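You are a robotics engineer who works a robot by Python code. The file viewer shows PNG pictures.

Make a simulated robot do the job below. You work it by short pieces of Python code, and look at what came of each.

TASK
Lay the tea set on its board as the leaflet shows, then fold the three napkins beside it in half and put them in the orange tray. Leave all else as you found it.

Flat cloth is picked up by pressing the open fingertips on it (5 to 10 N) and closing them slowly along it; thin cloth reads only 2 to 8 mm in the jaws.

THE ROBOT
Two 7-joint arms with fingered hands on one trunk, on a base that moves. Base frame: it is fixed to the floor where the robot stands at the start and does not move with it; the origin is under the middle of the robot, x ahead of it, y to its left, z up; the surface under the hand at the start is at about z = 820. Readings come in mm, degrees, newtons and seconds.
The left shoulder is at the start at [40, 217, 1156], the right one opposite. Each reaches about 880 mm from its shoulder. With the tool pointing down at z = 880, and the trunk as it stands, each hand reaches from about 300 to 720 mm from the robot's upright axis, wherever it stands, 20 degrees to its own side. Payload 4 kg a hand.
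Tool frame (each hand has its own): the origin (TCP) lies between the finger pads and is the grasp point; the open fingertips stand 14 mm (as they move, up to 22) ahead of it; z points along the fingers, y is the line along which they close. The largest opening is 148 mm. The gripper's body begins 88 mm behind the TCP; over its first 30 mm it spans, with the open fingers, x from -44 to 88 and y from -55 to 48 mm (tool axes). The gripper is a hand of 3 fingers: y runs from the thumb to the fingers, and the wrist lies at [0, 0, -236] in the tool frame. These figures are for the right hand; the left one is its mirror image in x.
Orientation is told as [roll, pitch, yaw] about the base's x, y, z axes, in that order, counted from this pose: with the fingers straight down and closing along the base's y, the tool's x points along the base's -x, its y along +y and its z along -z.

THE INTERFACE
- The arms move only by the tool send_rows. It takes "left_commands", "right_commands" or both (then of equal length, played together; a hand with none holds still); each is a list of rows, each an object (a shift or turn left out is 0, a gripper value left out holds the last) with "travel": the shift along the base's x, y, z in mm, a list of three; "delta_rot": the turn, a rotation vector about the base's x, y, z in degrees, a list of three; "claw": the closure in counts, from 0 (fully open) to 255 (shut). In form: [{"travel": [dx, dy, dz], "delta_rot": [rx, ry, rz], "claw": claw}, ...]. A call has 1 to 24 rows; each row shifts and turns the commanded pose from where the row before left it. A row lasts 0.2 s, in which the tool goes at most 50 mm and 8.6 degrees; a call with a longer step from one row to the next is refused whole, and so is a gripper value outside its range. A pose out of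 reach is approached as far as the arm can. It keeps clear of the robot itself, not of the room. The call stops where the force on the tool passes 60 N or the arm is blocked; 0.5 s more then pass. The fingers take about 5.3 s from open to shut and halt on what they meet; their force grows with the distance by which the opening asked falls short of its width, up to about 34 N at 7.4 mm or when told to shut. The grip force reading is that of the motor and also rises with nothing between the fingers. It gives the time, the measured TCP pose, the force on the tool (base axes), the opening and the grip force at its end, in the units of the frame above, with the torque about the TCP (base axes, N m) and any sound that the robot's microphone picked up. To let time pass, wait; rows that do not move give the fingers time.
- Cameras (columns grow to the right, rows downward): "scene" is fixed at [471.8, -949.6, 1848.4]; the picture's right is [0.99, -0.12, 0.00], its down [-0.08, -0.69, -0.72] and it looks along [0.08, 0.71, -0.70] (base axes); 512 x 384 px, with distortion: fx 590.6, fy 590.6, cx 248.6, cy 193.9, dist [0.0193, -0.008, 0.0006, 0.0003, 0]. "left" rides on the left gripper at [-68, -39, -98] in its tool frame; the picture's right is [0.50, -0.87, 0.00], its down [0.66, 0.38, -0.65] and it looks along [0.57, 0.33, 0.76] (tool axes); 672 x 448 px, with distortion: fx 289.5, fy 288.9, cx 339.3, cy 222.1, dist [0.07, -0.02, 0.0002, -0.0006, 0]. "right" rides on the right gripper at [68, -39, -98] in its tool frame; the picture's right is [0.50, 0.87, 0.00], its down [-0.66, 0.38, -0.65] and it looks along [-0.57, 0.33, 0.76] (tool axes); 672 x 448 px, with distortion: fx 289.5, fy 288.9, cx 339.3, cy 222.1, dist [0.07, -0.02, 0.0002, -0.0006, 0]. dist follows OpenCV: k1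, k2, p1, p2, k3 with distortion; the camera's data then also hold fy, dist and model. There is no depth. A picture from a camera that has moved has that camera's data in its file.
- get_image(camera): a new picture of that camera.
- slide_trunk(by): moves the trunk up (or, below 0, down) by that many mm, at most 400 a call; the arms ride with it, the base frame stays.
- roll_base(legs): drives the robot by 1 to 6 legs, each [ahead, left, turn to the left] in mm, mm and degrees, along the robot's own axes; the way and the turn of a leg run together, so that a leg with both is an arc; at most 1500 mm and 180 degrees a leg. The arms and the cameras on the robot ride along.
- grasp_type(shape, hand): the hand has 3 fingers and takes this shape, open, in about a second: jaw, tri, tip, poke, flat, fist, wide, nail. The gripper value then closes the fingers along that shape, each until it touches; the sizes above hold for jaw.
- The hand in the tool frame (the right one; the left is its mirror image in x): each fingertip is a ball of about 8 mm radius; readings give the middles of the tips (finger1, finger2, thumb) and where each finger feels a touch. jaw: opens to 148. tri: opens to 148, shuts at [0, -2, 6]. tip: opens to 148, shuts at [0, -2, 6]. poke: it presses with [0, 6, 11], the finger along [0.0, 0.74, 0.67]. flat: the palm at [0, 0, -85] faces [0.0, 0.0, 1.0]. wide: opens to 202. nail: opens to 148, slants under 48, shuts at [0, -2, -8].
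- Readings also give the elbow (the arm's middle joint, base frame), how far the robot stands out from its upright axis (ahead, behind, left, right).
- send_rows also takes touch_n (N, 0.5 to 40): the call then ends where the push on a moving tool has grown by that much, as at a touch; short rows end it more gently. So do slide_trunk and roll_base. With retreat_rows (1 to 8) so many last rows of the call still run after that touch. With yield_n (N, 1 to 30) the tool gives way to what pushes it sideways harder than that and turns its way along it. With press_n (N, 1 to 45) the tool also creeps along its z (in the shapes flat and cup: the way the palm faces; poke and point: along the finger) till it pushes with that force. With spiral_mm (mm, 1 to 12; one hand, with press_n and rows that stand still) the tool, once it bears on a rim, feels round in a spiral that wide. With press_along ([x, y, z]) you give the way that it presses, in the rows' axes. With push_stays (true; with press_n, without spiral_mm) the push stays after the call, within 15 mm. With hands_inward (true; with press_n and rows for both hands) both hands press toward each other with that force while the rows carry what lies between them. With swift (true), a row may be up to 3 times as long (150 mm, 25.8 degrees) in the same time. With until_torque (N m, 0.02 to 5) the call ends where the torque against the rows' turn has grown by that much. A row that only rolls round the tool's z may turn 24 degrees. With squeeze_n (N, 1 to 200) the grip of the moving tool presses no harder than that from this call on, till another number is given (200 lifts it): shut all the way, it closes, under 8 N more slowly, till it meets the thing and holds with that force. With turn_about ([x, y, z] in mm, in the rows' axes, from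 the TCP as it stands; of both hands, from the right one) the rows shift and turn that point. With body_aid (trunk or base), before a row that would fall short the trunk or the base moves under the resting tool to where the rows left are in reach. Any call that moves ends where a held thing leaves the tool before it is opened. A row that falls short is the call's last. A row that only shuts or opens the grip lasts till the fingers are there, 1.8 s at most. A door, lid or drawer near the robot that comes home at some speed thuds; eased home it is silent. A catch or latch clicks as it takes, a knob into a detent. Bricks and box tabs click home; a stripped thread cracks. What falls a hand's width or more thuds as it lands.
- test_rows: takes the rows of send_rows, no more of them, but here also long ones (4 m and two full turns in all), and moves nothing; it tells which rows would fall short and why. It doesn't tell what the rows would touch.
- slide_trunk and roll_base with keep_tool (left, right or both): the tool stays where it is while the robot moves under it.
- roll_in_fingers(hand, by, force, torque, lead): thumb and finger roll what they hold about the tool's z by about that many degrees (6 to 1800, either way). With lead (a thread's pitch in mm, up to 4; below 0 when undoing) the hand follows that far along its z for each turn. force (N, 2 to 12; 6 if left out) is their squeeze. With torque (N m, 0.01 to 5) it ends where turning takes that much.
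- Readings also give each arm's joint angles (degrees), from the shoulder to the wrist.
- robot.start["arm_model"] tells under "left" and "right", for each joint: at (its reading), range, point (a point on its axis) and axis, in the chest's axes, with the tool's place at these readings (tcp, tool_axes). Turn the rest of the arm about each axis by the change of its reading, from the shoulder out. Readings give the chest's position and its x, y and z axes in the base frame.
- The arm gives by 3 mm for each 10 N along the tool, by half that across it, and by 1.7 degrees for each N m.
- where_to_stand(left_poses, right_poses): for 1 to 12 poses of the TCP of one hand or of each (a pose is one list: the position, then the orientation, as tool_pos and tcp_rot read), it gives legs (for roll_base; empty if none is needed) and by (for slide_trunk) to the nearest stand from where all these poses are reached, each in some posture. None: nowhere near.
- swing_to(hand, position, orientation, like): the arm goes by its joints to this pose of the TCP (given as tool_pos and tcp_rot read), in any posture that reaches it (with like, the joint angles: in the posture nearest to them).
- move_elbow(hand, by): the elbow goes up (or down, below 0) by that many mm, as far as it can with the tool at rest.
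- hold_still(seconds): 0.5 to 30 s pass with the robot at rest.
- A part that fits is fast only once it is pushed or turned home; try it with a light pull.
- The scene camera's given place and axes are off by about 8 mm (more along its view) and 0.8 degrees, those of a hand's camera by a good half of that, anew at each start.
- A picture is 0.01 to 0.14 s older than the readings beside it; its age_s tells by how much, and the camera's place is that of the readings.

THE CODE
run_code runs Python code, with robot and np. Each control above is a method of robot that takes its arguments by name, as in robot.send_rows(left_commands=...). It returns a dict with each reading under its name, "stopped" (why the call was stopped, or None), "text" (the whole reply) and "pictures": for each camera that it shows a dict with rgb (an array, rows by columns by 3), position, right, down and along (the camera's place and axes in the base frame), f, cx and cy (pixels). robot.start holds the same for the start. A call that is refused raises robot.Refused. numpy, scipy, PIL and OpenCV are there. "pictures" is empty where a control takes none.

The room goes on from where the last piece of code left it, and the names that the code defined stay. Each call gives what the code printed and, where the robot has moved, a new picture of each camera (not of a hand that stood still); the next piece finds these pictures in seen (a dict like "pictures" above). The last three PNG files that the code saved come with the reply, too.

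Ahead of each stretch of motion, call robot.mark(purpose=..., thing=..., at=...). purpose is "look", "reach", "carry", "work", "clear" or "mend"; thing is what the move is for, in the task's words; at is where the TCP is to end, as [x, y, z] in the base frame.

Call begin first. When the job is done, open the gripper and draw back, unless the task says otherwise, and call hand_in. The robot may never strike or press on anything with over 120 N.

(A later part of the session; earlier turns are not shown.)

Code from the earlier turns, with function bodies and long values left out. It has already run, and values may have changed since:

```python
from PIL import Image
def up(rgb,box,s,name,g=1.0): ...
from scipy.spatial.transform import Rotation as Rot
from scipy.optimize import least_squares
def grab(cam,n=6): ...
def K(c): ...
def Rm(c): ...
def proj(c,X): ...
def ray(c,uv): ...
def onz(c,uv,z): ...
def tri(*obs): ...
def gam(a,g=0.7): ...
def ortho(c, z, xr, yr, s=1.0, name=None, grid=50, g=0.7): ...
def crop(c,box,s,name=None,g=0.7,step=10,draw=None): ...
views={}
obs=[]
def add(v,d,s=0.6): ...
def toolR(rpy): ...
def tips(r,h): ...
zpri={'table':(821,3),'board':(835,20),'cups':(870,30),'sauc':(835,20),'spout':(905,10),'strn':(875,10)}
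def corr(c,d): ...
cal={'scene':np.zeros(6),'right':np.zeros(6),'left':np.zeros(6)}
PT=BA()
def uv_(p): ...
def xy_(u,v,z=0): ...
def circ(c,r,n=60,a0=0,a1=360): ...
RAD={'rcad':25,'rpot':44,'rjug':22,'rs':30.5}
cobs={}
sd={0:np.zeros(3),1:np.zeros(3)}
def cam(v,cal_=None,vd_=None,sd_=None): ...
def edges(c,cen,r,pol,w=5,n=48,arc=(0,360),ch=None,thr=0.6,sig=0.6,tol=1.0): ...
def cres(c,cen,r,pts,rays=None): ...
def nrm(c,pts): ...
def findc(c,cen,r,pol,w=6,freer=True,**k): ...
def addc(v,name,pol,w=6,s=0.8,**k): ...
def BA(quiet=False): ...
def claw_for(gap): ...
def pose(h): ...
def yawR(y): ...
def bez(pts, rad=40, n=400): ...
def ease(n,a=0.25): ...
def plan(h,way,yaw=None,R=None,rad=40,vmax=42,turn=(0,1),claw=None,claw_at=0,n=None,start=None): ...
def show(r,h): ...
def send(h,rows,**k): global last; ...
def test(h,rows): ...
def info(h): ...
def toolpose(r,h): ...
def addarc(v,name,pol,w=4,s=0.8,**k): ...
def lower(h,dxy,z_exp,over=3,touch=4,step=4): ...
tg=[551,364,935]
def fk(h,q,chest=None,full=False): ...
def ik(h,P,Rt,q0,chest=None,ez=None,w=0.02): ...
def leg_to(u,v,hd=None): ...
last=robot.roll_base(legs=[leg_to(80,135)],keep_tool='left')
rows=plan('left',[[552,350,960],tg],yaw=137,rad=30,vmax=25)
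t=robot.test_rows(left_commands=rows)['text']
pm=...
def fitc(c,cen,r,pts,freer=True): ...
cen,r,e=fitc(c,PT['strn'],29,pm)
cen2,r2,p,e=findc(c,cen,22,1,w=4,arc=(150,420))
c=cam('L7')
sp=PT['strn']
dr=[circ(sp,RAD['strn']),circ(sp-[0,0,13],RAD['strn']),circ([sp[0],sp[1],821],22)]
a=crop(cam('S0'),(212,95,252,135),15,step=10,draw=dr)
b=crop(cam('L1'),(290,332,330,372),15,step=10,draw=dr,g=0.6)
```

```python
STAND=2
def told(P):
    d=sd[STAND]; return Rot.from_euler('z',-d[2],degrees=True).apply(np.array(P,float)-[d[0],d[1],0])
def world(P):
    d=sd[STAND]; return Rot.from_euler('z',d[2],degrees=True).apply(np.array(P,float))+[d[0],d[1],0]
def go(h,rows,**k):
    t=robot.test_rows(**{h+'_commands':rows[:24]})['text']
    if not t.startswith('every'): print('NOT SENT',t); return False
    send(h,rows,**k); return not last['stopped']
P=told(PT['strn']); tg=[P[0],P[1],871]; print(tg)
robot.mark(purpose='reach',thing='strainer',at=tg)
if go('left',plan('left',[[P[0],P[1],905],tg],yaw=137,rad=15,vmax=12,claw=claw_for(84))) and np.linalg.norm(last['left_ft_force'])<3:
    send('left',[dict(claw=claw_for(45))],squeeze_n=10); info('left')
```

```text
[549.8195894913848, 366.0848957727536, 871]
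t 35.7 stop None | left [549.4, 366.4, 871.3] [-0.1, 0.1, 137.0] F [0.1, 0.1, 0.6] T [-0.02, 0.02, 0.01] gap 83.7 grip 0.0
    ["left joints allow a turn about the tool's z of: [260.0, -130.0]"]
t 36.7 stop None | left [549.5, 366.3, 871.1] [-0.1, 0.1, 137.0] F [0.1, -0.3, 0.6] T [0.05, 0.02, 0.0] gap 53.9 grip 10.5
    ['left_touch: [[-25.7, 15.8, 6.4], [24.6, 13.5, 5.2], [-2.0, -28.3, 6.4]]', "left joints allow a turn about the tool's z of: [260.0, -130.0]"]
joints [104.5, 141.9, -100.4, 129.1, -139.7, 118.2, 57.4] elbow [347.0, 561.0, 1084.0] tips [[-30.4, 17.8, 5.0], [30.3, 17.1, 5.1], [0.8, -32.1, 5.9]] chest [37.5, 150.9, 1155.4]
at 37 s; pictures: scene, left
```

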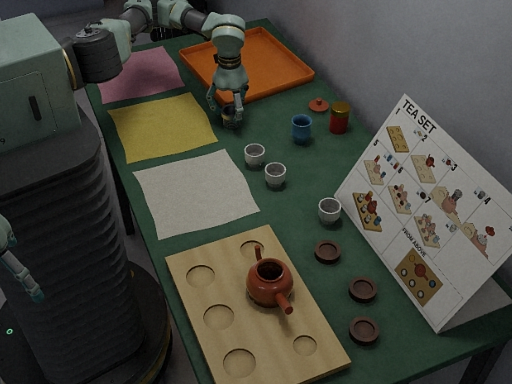

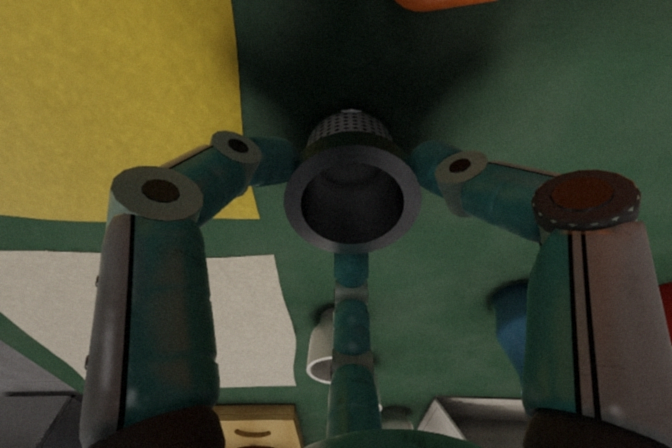

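```python
def tcam(p,h='left'): return corr(p,cal[h])   # camera in the told frame
L8=grab('left',6); c=tcam(L8); P=told(PT['strn'])
cen,r,p_,e=findc(c,P,21.8,1,w=6,arc=(150,420),thr=0.3); print(cen,r,len(p_))
p0,R0_=toolpose(last,'left'); off=R0_.T@(cen-p0); print('off',off)
Q=told(PT['pot2']); d=toolR([0,0,137])@off
tg=[Q[0]-d[0],Q[1]-d[1],Q[2]+50+10]
rows=plan('left',[[p0[0],p0[1],985],[tg[0],tg[1],992],tg],yaw=137,rad=[70,40],vmax=40)
print(len(rows),tg)
robot.mark(purpose='carry',thing='strainer',at=tg)
go('left',rows); info('left')
L9=grab('left',8); c=tcam(L9); p0,R0_=toolpose(last,'left'); sc=p0+R0_@off
S9=grab('scene',8); views['S9']=('scene',S9,2)
dr=[circ(sc,21.8),circ(sc,29),circ(sc-[0,0,50],23.7),circ(Q,25.7)]
a=crop(c,(250,30,450,260),4,step=10,g=0.55,draw=dr); b=crop(tcam(L8),(250,30,450,260),4,step=10,g=0.45)
Image.fromarray(np.hstack([a,b])).save('a.png')
crop(cam('S9'),(235,215,310,315),10,'b.png',step=10,g=0.6,draw=[[world(x) for x in k] for k in dr])
```

```text
[549.5348821  364.14283078 870.94107862] 22.023047065671648 48
off [1.49641737 1.55414372 0.15882112]
21 [581.9098022771735, -214.4375858999907, 969.5757400245859]
t 41.5 stop None | left [582.2, -214.2, 969.4] [0.1, 0.0, 137.0] F [0.1, 0.0, 0.3] T [-0.01, 0.03, 0.02] gap 53.6 grip 10.2
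    ['left_touch: [[-25.4, 16.6, 5.5], [25.9, 15.1, 5.6], [-0.7, -28.5, 6.0]]', "left joints allow a turn about the tool's z of: [280.0, -90.0]"]
joints [95.6, 43.3, -90.0, 77.1, -125.6, 115.8, 104.9] elbow [580.0, 69.0, 1185.0] tips [[-30.4, 17.8, 5.0], [30.3, 17.1, 5.1], [0.8, -32.1, 5.9]] chest [38.4, 147.7, 1155.9]
at 42 s; pictures: scene, left, a.png, b.png
```

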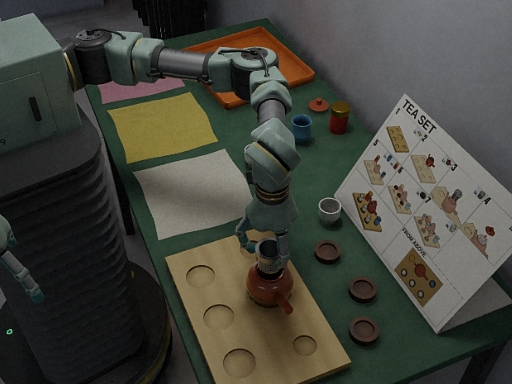

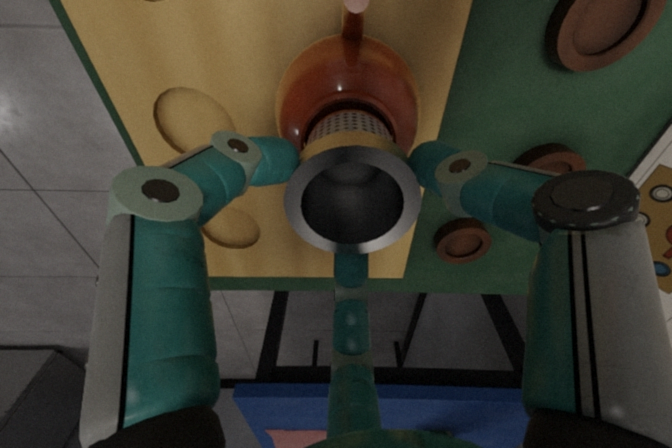

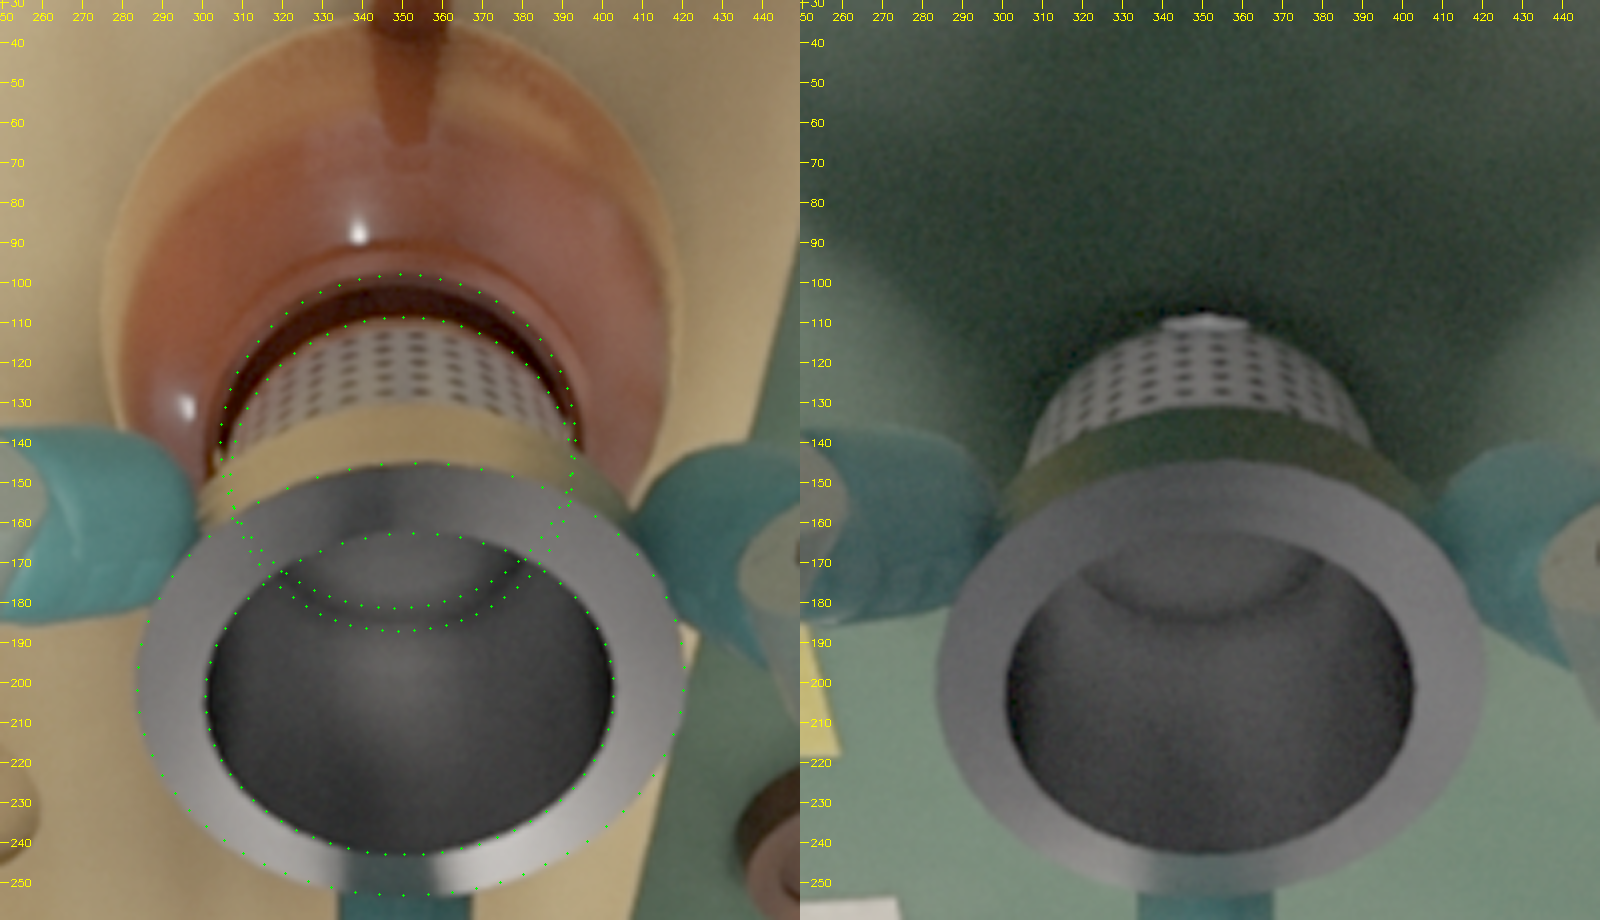

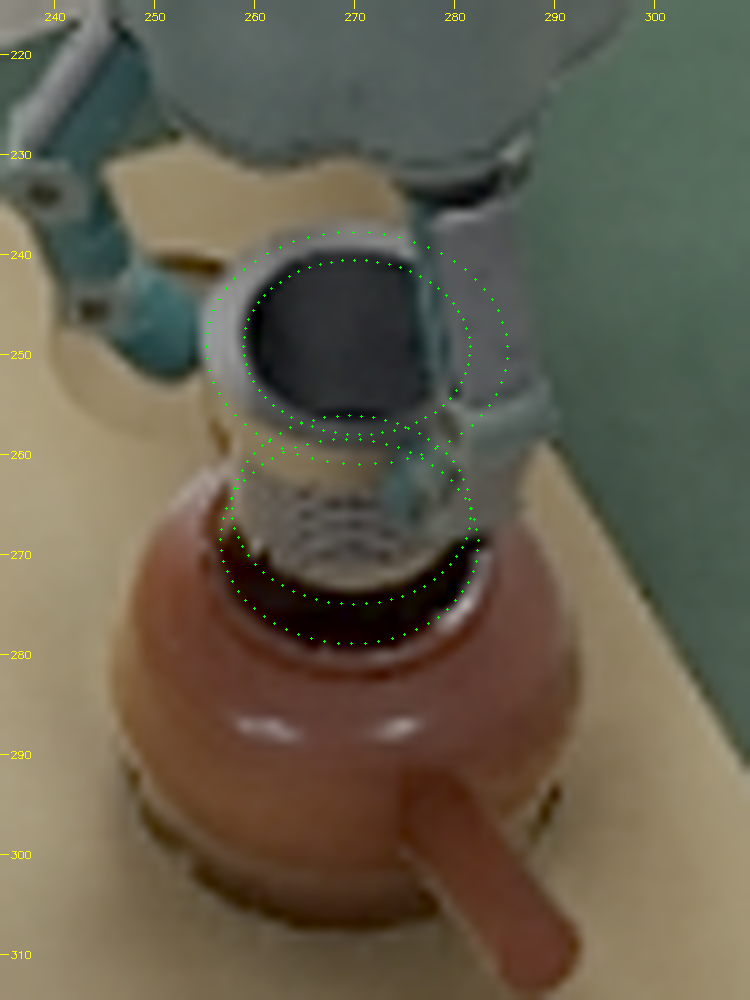

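```python
cm,rm,p_,e=findc(c,Q,25.7,1,w=4,arc=(30,184),freer=False,thr=1); print('mouth',cm,len(p_),e.round(1))
cb,rb,p_,e=findc(c,sc-[0,0,50],23.7,-1,w=3,arc=(45,170),freer=False,thr=1); print('bottom',cb,len(p_),e.round(1))
cb2,rb,p_,e=findc(c,sc-[0,0,50],23.7,-1,w=3,arc=(45,170),freer=True,thr=1); print('bottom free',cb2,rb)
print('top',sc)
```

```text
mouth [ 582.30757038 -216.2316867   909.57574002] 35 [-1.3 -1.  -1.  -0.7 -0.4 -0.4 -0.4  0.  -0.1 -0.3 -0.1  0.2  0.4  0.3
  0.5  0.3  0.4  0.2  0.5  0.5  0.5  0.1  0.2 -0.1 -0.1 -0.1 -0.3 -0.7
 -0.6 -0.9 -1.1 -1.1 -1.2 -1.6 -1.9 -1.5  1.   0.8  0.9  0.6  0.7  0.3
  0.1 -0.1 -0.3 -0.4 -0.4 -1. ]
bottom [ 581.93384856 -216.59830822  919.24389161] 48 [-0.3 -0.1 -0.2 -0.1 -0.  -0.1 -0.5  0.1 -0.1 -0.2  0.1  0.4  0.3  0.2
  0.4  0.6  0.4 -0.1 -0.3 -0.1 -0.2  0.1  0.   0.5  0.5  0.5  0.  -0.2
 -0.2  0.  -0.2 -0.1 -0.2 -0.2 -0.2 -0.2 -0.3  0.4  0.4  0.  -0.1  0.
 -0.1  0.2 -0.2  0.1 -0.1  0. ]
bottom free [ 581.94844506 -216.7829218   919.24389161] 23.848140081690453
top [ 582.23429948 -216.35738395  969.24389161]
at 42 s; pictures: none, as the robot has not moved
```

```python
robot.mark(purpose='carry',thing='strainer',at=[582.4,-214,922])
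lower('left',[0.2,0.2],922,over=3,touch=3,step=4)
```

```text
t 44.5 stop None | left [582.0, -214.2, 920.6] [0.1, 0.1, 137.0] F [-0.1, -0.2, 2.8] T [-0.14, -0.04, 0.0] gap 53.6 grip 10.8
    ['left_touch: [[-24.7, 16.1, 5.6], [25.9, 15.3, 6.7], [-0.6, -27.5, 6.5]]', "left joints allow a turn about the tool's z of: [280.0, -80.0]"]
at 45 s; pictures: scene, left
```

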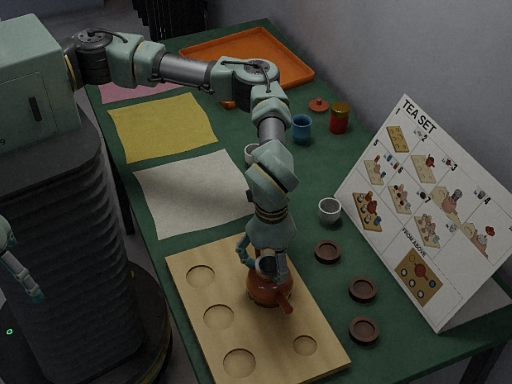

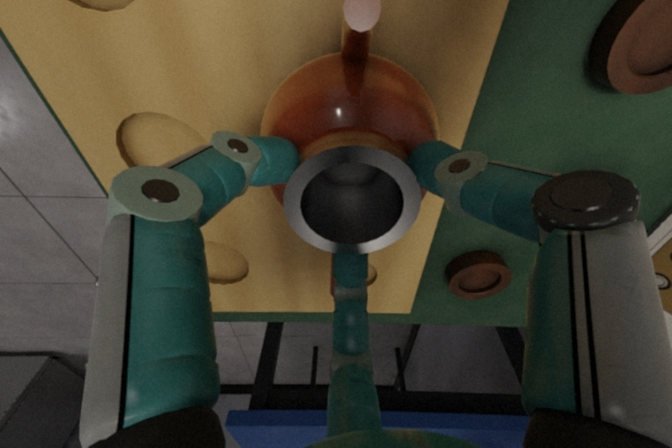

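```python
Sc=cam('S0'); print('back edge',[uv_(onz(Sc,p,821)) for p in [(268,18),(330,84),(372,135),(511,289)]])
p,_=pose('left'); P=told(PT['knob']); tg=[P[0],P[1],915]
robot.mark(purpose='clear',thing='strainer',at=[p[0],p[1],975])
send('left',[dict(claw=claw_for(80))])
robot.mark(purpose='reach',thing='teapot lid',at=tg)
rows=plan('left',[[p[0],p[1],985],[760,400,985],tg],yaw=167,rad=[35,70],vmax=42,turn=(0.1,0.9))
print(len(rows))
e=0
for r_ in rows:
    e+=np.linalg.norm(r_['travel'])
    if e>100: r_['claw']=claw_for(44)
go('left',rows); info('left')
L10=grab('left',8); views['L10']=('left',L10,2)
crop(cam('L10'),(250,30,450,230),5,'a.png',step=10,g=0.55,draw=[circ(PT['knob'],7)])
```

```text
back edge [array([973.7, 697.8]), array([980.3, 253.9]), array([969.2,  -6.6]), array([ 968.5, -564.2])]
t 45.7 stop None | left [582.2, -213.7, 918.8] [0.1, 0.0, 137.0] F [-0.2, 0.7, 0.8] T [-0.12, -0.04, 0.0] gap 79.4 grip 0.1
    ["left joints allow a turn about the tool's z of: [280.0, -80.0]"]
23
t 51.0 stop None | left [804.9, 422.4, 915.3] [0.1, -0.1, 167.1] F [-0.2, 0.1, 1.0] T [-0.02, -0.03, 0.02] gap 43.7 grip 0.1
    ["left joints allow a turn about the tool's z of: [230.0, -130.0]"]
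joints [97.9, 107.8, -92.3, 57.7, -132.2, 113.8, 51.9] elbow [525.0, 454.0, 1141.0] tips [[-25.9, 14.4, 5.9], [26.9, 15.2, 5.6], [0.0, -30.4, 6.8]] chest [38.6, 150.7, 1153.1]
at 51 s; pictures: scene, left, a.png
```

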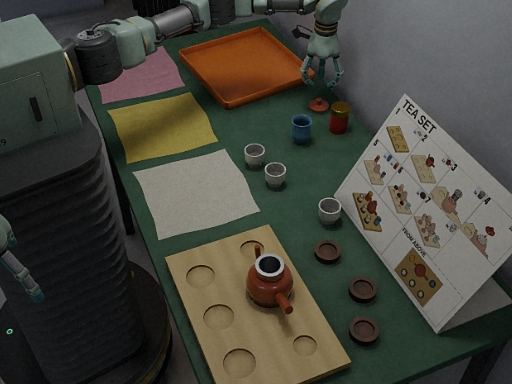

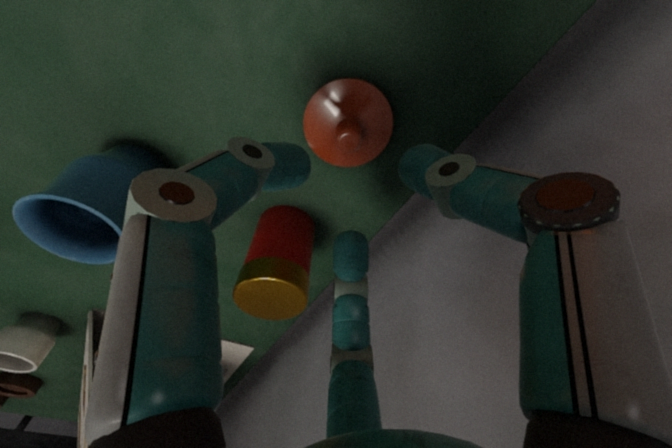

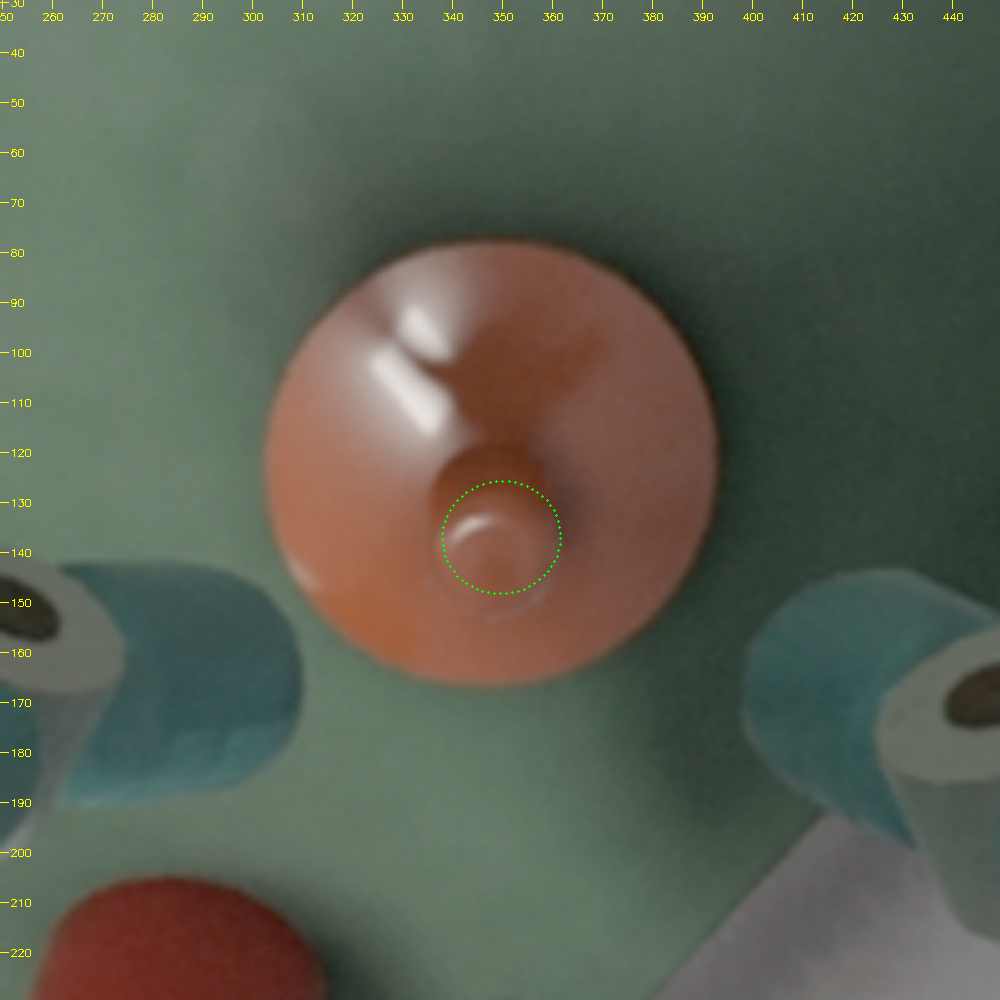

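```python
c=cam('L10')
PT['lid']=np.array([805,419,830.]); RAD['lid']=29; zpri['lid']=(830,10); zpri['knob']=(850,10); zpri['cad']=(896,10)
addc('L10','lid',-1,w=8,ch=(1,-1,0),s=0.8)
addc('S0','lid',-1,w=2,ch=(1,-1,0),s=1.0,arc=(130,410))
add('L10',dict(knob=(348,140.5)),1.0)
RAD['cad']=24
addc('L10','cad',0,w=5,s=1.5)
addc('L10','jug',2,w=5,s=1.5,arc=(130,330))
crop(c,(0,130,330,380),4,'b.png',step=10,g=0.55,draw=[circ(PT['cad'],24),circ([*PT['cad'][:2],821],24),circ(PT['jug'],25.5)])
BA(True); print(PT['lid'],PT['knob'],PT['cad'],PT['jug'])
lp=PT['lid']; kp=PT['knob']
dr=[circ(lp,RAD['lid']),circ([*lp[:2],kp[2]],7,24),circ([*lp[:2],kp[2]-14],7,24)]
a=crop(cam('S0'),(302,88,338,124),16,step=10,draw=dr); b=crop(cam('R0'),(452,336,488,372),16,step=10,draw=dr,g=0.6)
Image.fromarray(np.hstack([a,b])).save('a.png')
crop(cam('L10'),(290,60,410,180),6,'c.png',step=10,g=0.55,draw=dr)
```

```text
L10 lid [806.3 418.1 830. ] 29.0 48 / 48 rms 0.20
S0 lid [804.9 417.5 830. ] 28.9 48 / 48 rms 0.20
L10 cad [841.7 313.9 896.4] 25.2 36 / 45 rms 0.36
L10 jug [729.8 276.1 890. ] 25.7 44 / 48 rms 0.31
  cres S5 pot2 0.83
rms 0.32 {'scene': [-1.8, -3.1, 5.6, 0.54, 0.81, 0.41], 'right': [-0.77, 0.51, -3.32, 0.12, -0.05, -0.42], 'left': [-5.38, 1.65, 2.19, 0.27, 0.14, 0.67]} sig left [0.5  0.78 0.78 0.08 0.08 0.08] stands {0: [-0.15, 0.55, -0.14], 1: [0.0, 0.0, 0.0], 2: [-0.07, 0.12, -0.07]}
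Z {'board': (840.2, 1.1), 'cad': (896.6, 1.2), 'cups': (867.6, 1.0), 'hend': (881.2, 2.0), 'jug': (889.8, 1.0), 'knob': (850.6, 1.6), 'lid': (829.3, 1.4), 'pot': (894.7, 1.1), 'pot2': (909.4, 1.1), 'sauc': (835.3, 1.5), 'spout': (905.0, 10.0), 'strn': (870.8, 1.2), 'table': (820.6, 1.1)} R {'cad': 25.1, 'cup': 24.4, 'jug': 25.5, 'lid': 29.1, 'pot': 25.7, 'rcad': 26.9, 'rjug': 23.2, 'rpot': 44.7, 'rs': 31.0, 'strn': 29.1}
[805.49385798 418.71463513 829.32474605] [805.05831843 419.37685995 850.56696307] [840.44607911 315.35244688 896.55250171] [728.81647864 277.02285176 889.8387586 ]
at 51 s; pictures: b.png, a.png, c.png
```

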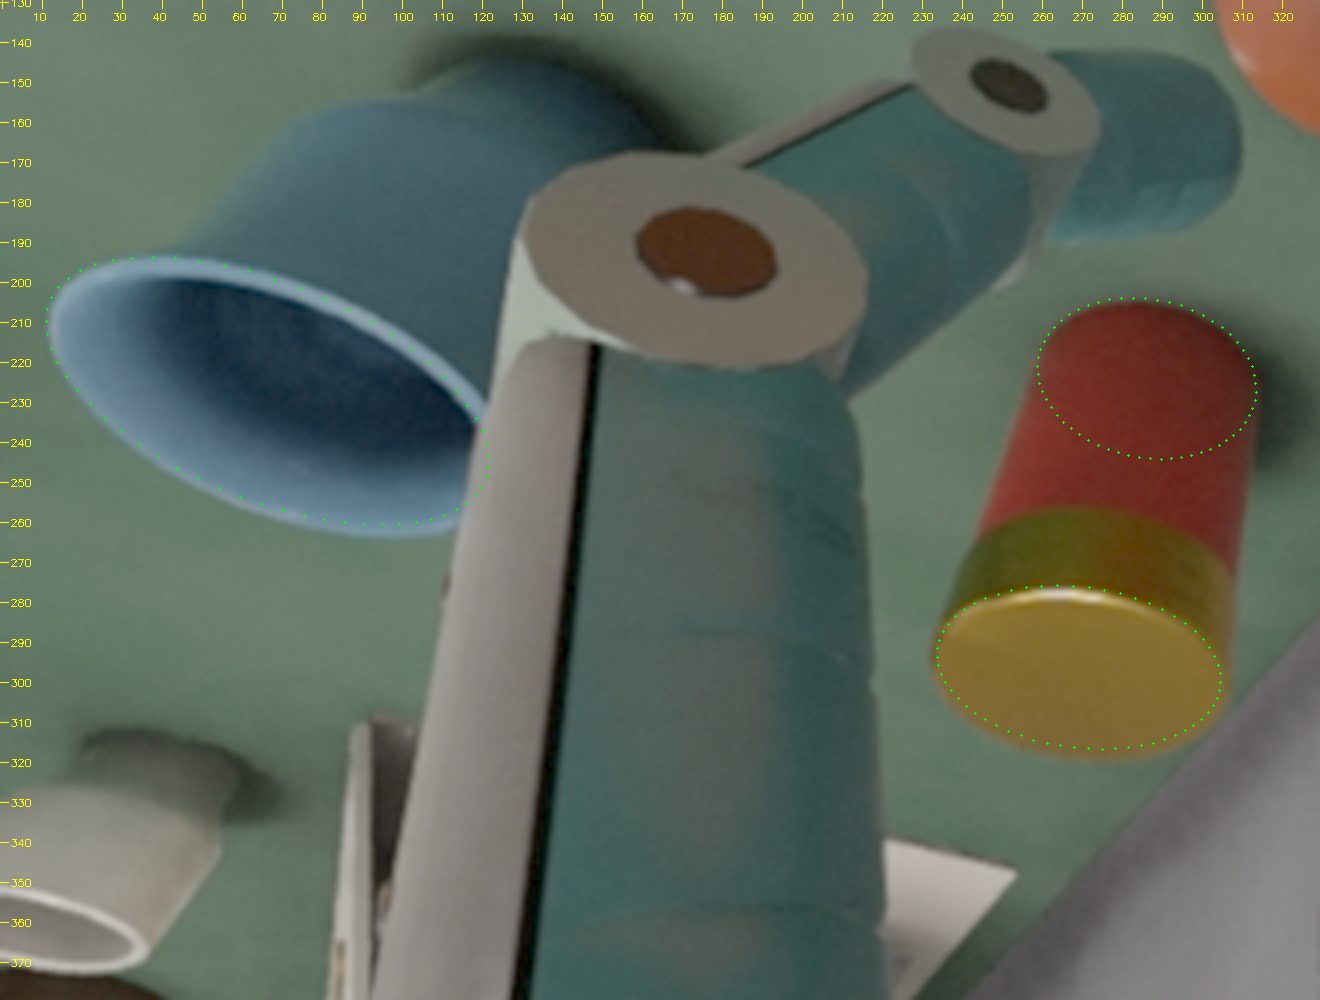

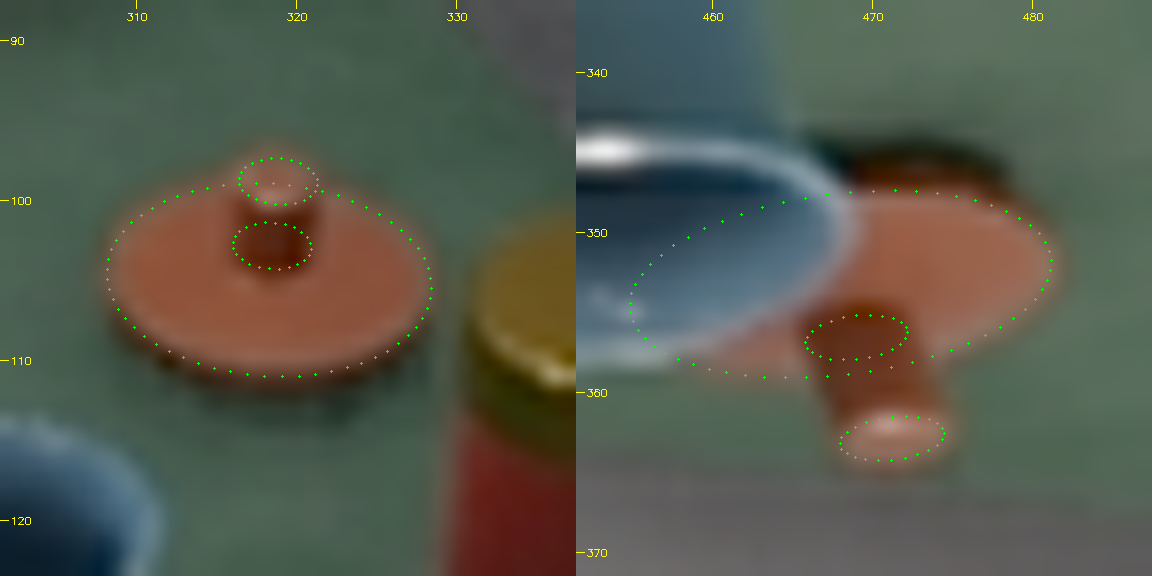

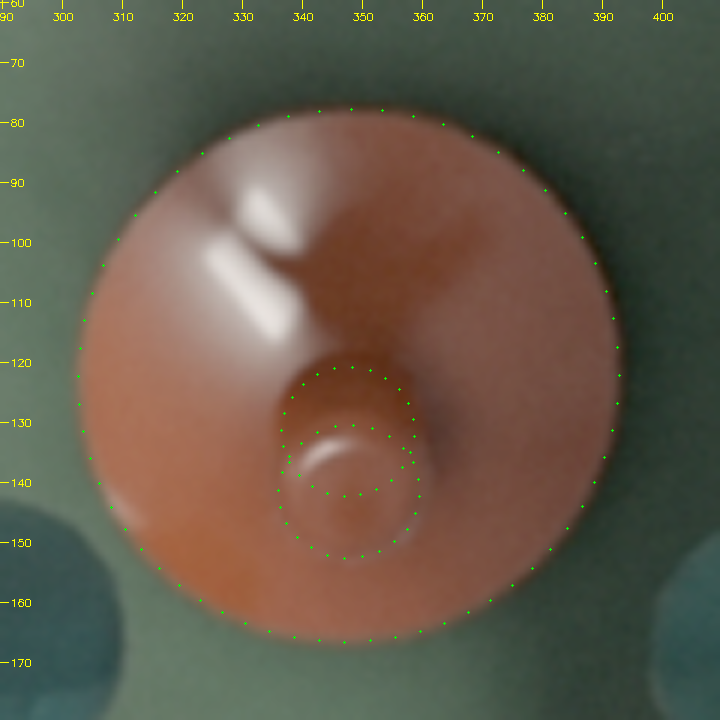

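```python
P=told(PT['lid']); tg=[P[0],P[1],850.5]; print(tg)
robot.mark(purpose='reach',thing='teapot lid',at=tg)
if go('left',plan('left',[[P[0],P[1],885],tg],yaw=167,rad=15,vmax=12)) and np.linalg.norm(last['left_ft_force'])<3:
    send('left',[dict(claw=255)],squeeze_n=9); info('left')
    L11=grab('left',8); crop(tcam(L11),(260,90,440,270),5,'a.png',step=10,g=0.5,draw=[circ(P,29.1)])
```

```text
[805.0598328462358, 419.56664663014107, 850.5]
t 52.8 stop None | left [805.3, 419.7, 850.4] [0.1, -0.1, 167.1] F [0.1, 0.3, -0.1] T [-0.06, 0.02, 0.01] gap 43.7 grip 0.1
    ["left joints allow a turn about the tool's z of: [230.0, -130.0]"]
t 54.9 stop None | left [805.2, 419.6, 850.2] [0.1, -0.1, 167.1] F [0.1, 0.3, 0.3] T [-0.06, 0.01, 0.01] gap 10.5 grip 8.8
    ['left_touch: [[-7.6, 6.0, 6.3], [7.6, 5.9, 5.9], [-0.5, -4.9, 5.5]]', "left joints allow a turn about the tool's z of: [230.0, -130.0]"]
joints [106.3, 107.7, -110.0, 56.4, -122.6, 100.6, 58.2] elbow [526.0, 450.0, 1120.0] tips [[-12.9, 7.5, 6.5], [12.0, 7.6, 4.5], [0.8, -10.4, 6.3]] chest [38.7, 150.7, 1153.0]
at 55 s; pictures: scene, left, a.png
```

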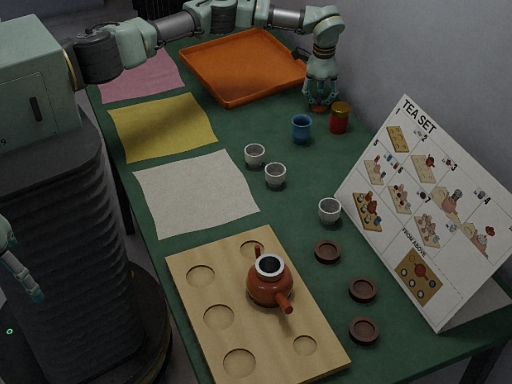

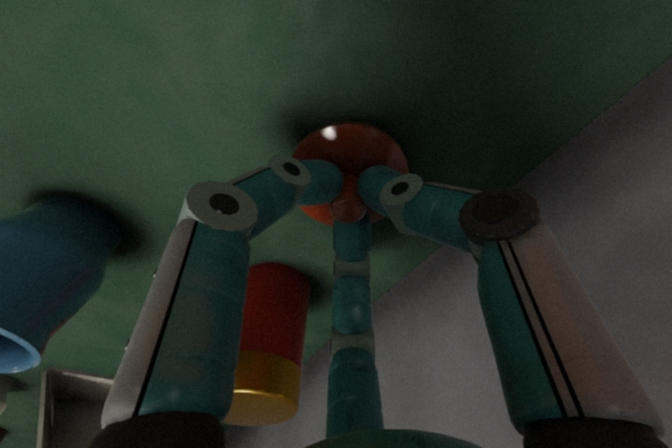

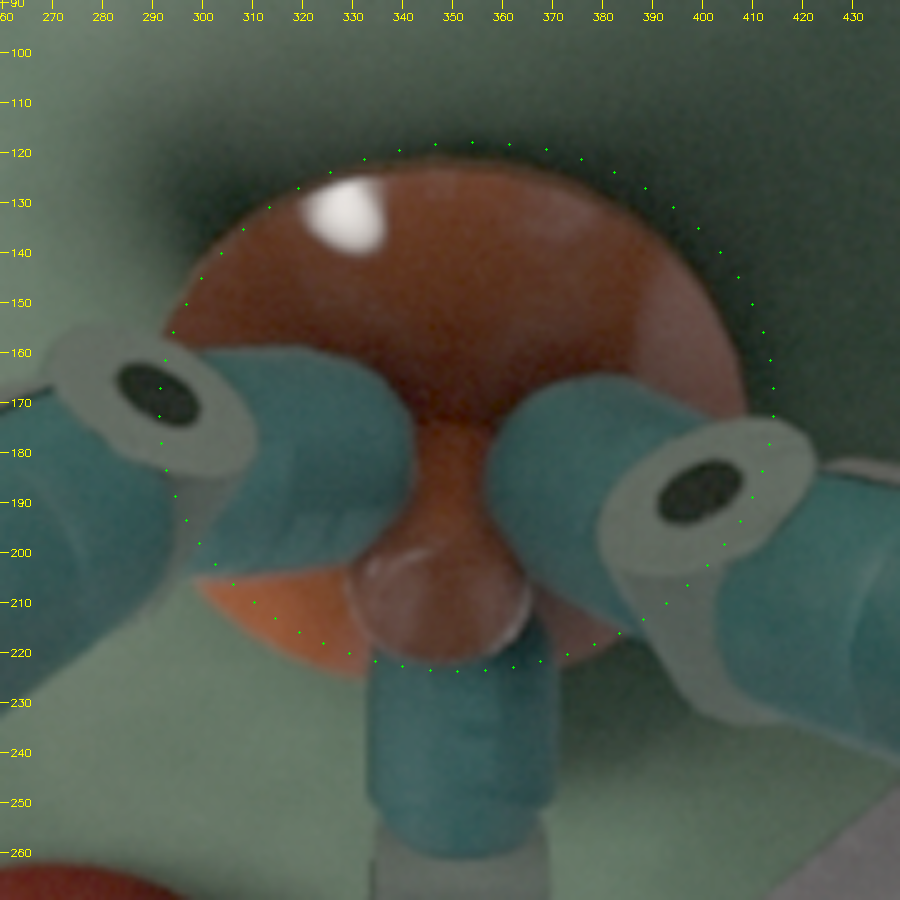

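```python
c=tcam(L11)
cen,r,p_,e=findc(c,P,29.1,-1,w=7,arc=(72,205),ch=(1,-1,0),freer=False,thr=0.5); print(cen,len(p_))
p0,R0_=toolpose(last,'left'); off=R0_.T@(cen-p0); print('off',off)
Q=np.array([582.2,-216.2,920.3]); d=toolR([0,0,167])@off
tg=[Q[0]-d[0],Q[1]-d[1],962]
rows=plan('left',[[p0[0],p0[1],975],[tg[0],tg[1],990],tg],yaw=167,rad=[55,40],vmax=42)
print(len(rows),tg)
robot.mark(purpose='carry',thing='teapot lid',at=tg)
go('left',rows); info('left')
L12=grab('left',8); c=tcam(L12); p0,R0_=toolpose(last,'left'); sc=p0+R0_@off
S12=grab('scene',8); views['S12']=('scene',S12,2)
dr=[circ(sc,29.1),circ(Q,29),circ(Q,21.9)]
crop(c,(250,30,450,260),4.5,'a.png',step=10,g=0.55,draw=dr)
crop(cam('S12'),(235,215,310,315),10,'b.png',step=10,g=0.6,draw=[[world(x) for x in k] for k in dr])
```

```text
[804.81419997 416.49334392 829.32474605] 36
off [ 0.35393212  3.0779398  20.88007183]
23 [582.5475249433717, -213.12133019665828, 962]
t 60.0 stop None | left [582.8, -213.6, 961.9] [-0.2, 0.0, 167.1] F [-0.5, 0.0, 0.1] T [0.01, -0.09, 0.01] gap 10.5 grip 9.1
    ['left_touch: [[-7.7, 5.5, 5.7], [7.1, 6.0, 5.8], [0.8, -5.3, 6.2]]', "left joints allow a turn about the tool's z of: [310.0, -60.0]"]
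joints [92.0, 43.2, -84.9, 77.1, -130.7, 119.2, 133.1] elbow [580.0, 68.0, 1169.0] tips [[-12.9, 7.5, 6.5], [12.1, 7.9, 4.2], [0.8, -10.4, 6.3]] chest [38.4, 147.7, 1155.5]
at 60 s; pictures: scene, left, a.png, b.png
```

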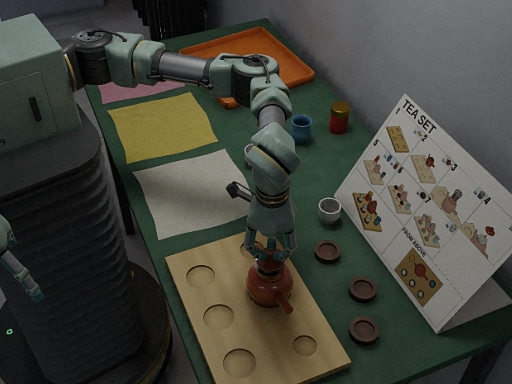

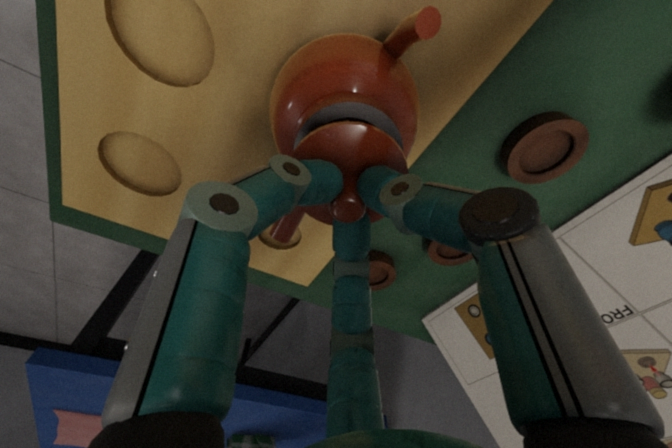

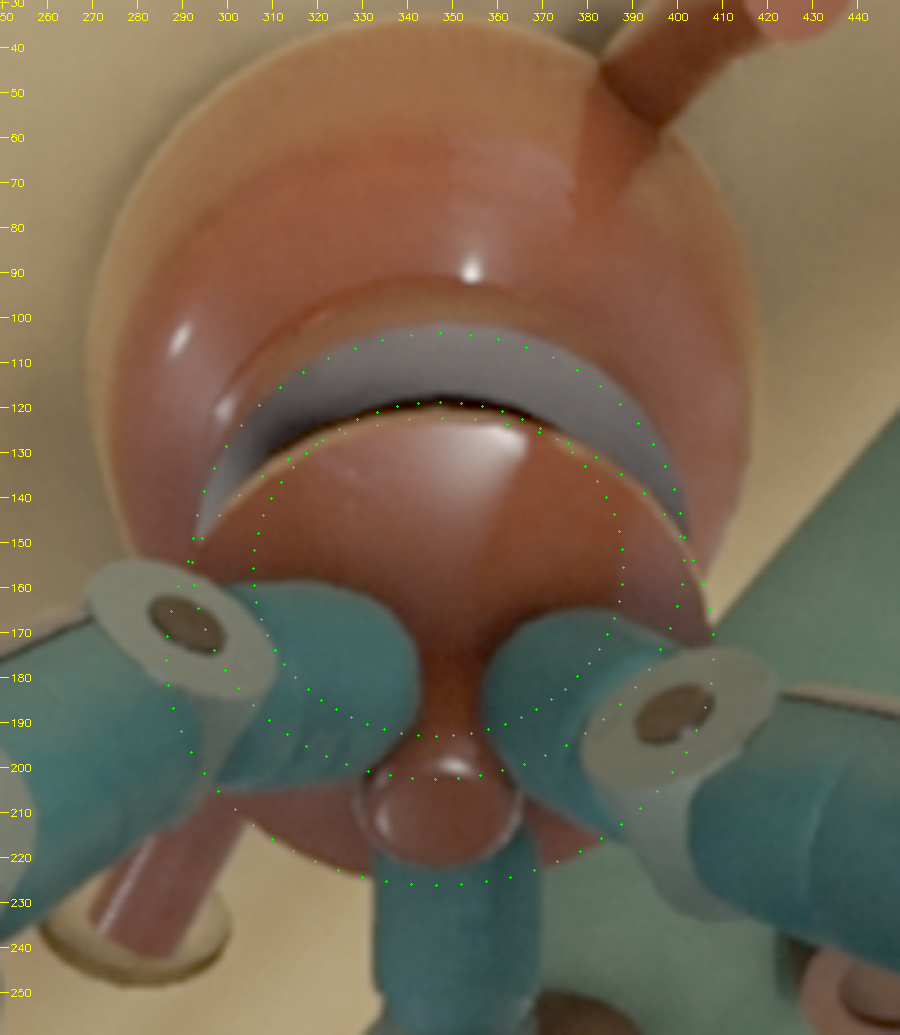

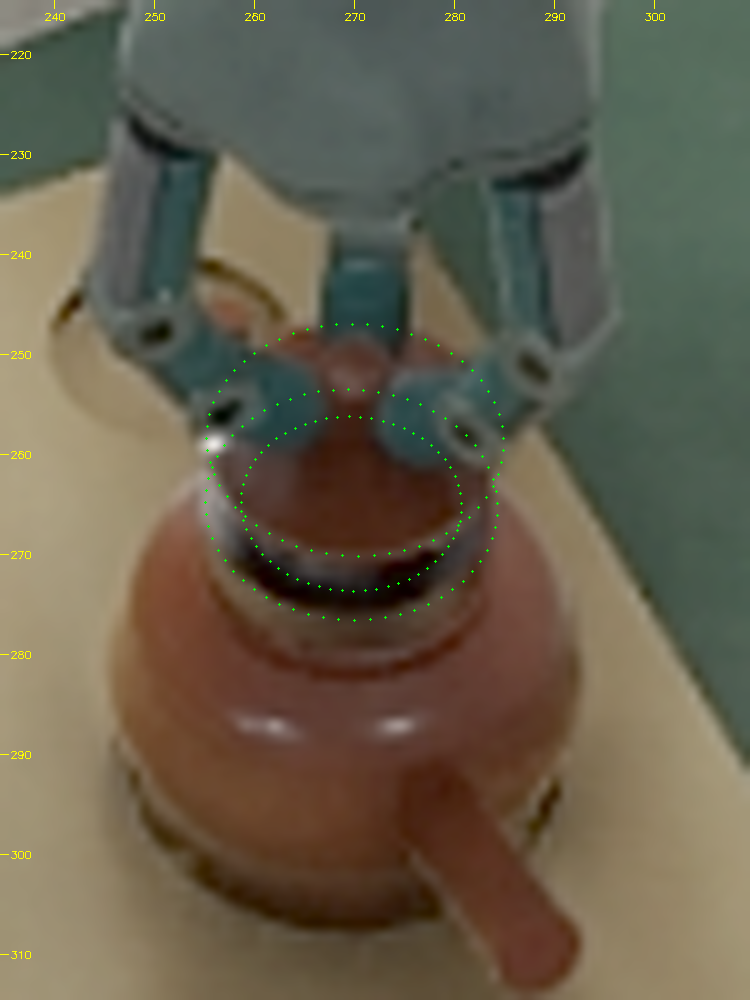

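```python
robot.mark(purpose='carry',thing='teapot lid',at=[582.4,-213.1,943])
lower('left',[-0.4,0.5],943,over=3,touch=3,step=3)
```

```text
t 62.4 stop stopped in row 8 (left hand): the force on the tool changed by as much as was asked; the commanded pose now lies on the row's line, as far along as the tool got | left [582.7, -213.5, 943.4] [-0.2, 0.0, 167.1] F [0.1, -0.3, 0.1] T [0.0, 0.03, 0.02] gap 10.5 grip 9.2
    ['left_touch: [[-8.5, 4.9, 5.9], [7.8, 6.0, 6.3], [-0.8, -5.1, 5.6]]', "left joints allow a turn about the tool's z of: [310.0, -50.0]", "stopped in row 8 (left hand): the force on the tool changed by as much as was asked; the commanded pose now lies on the row's line, as far along as the tool got"]
at 62 s; pictures: scene, left
```

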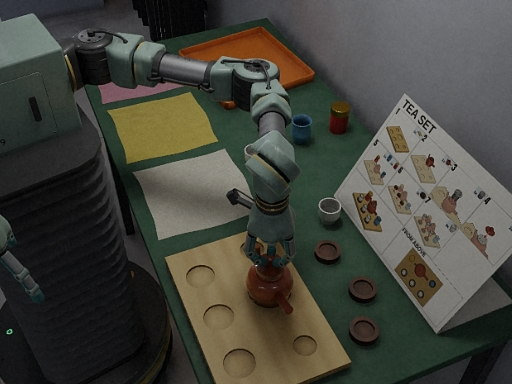

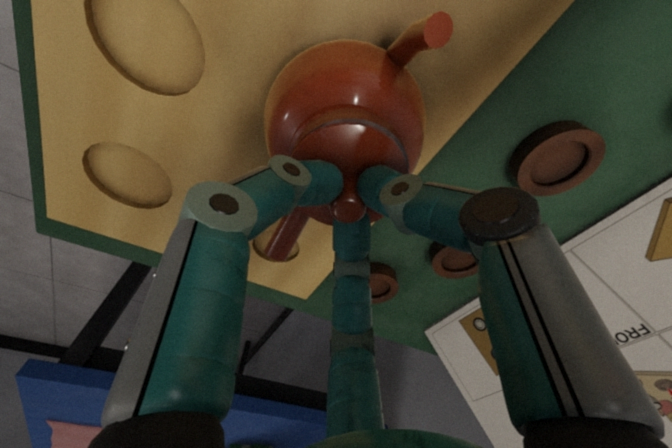

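```python
def late_claw(rows,gap,after):
    e=0
    for r_ in rows:
        e+=np.linalg.norm(r_['travel'])
        if e>after: r_['claw']=claw_for(gap)
    return rows
p,_=pose('left'); P=told(PT['cad']); tg=[P[0],P[1],945]
robot.mark(purpose='clear',thing='teapot lid',at=[p[0],p[1],985])
send('left',[dict(claw=claw_for(40))])
robot.mark(purpose='reach',thing='tea caddy',at=tg)
rows=late_claw(plan('left',[[p[0],p[1],995],[790,270,990],tg],yaw=167,rad=[30,70],vmax=42),82,60)
print(len(rows))
go('left',rows); info('left')
L13=grab('left',8); c=tcam(L13)
cen,r,p_,e=findc(c,P,25.1,-1,w=6,ch=(1,0,-1),thr=0.5); print(P,cen,r,len(p_))
crop(c,(250,30,450,230),5,'a.png',step=10,g=0.55,draw=[circ(cen,r)])
S13=grab('scene',8); views['S13']=('scene',S13,2)
crop(cam('S13'),(235,225,310,325),9,'b.png',step=10,g=0.6)
```

```text
t 63.6 stop None | left [582.2, -213.1, 943.2] [-0.2, 0.0, 167.1] F [0.2, -0.2, 0.2] T [0.04, 0.04, 0.01] gap 40.0 grip 0.0
    ["left joints allow a turn about the tool's z of: [310.0, -50.0]"]
19
t 68.6 stop None | left [841.2, 315.7, 944.6] [0.0, 0.1, 166.6] F [-0.3, 0.0, -0.1] T [-0.01, -0.07, 0.01] gap 81.5 grip 0.0
    ["left joints allow a turn about the tool's z of: [230.0, -110.0]"]
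joints [102.0, 95.5, -92.8, 54.6, -136.6, 118.9, 57.5] elbow [569.0, 390.0, 1154.0] tips [[-41.7, 24.3, 6.3], [41.8, 24.4, 6.8], [-0.2, -49.2, 6.0]] chest [39.0, 150.2, 1155.5]
[840.13731897 316.24690172 896.55250171] [840.94877074 315.89381832 896.55250171] 25.326670924038773 36
at 69 s; pictures: scene, left, a.png, b.png
```

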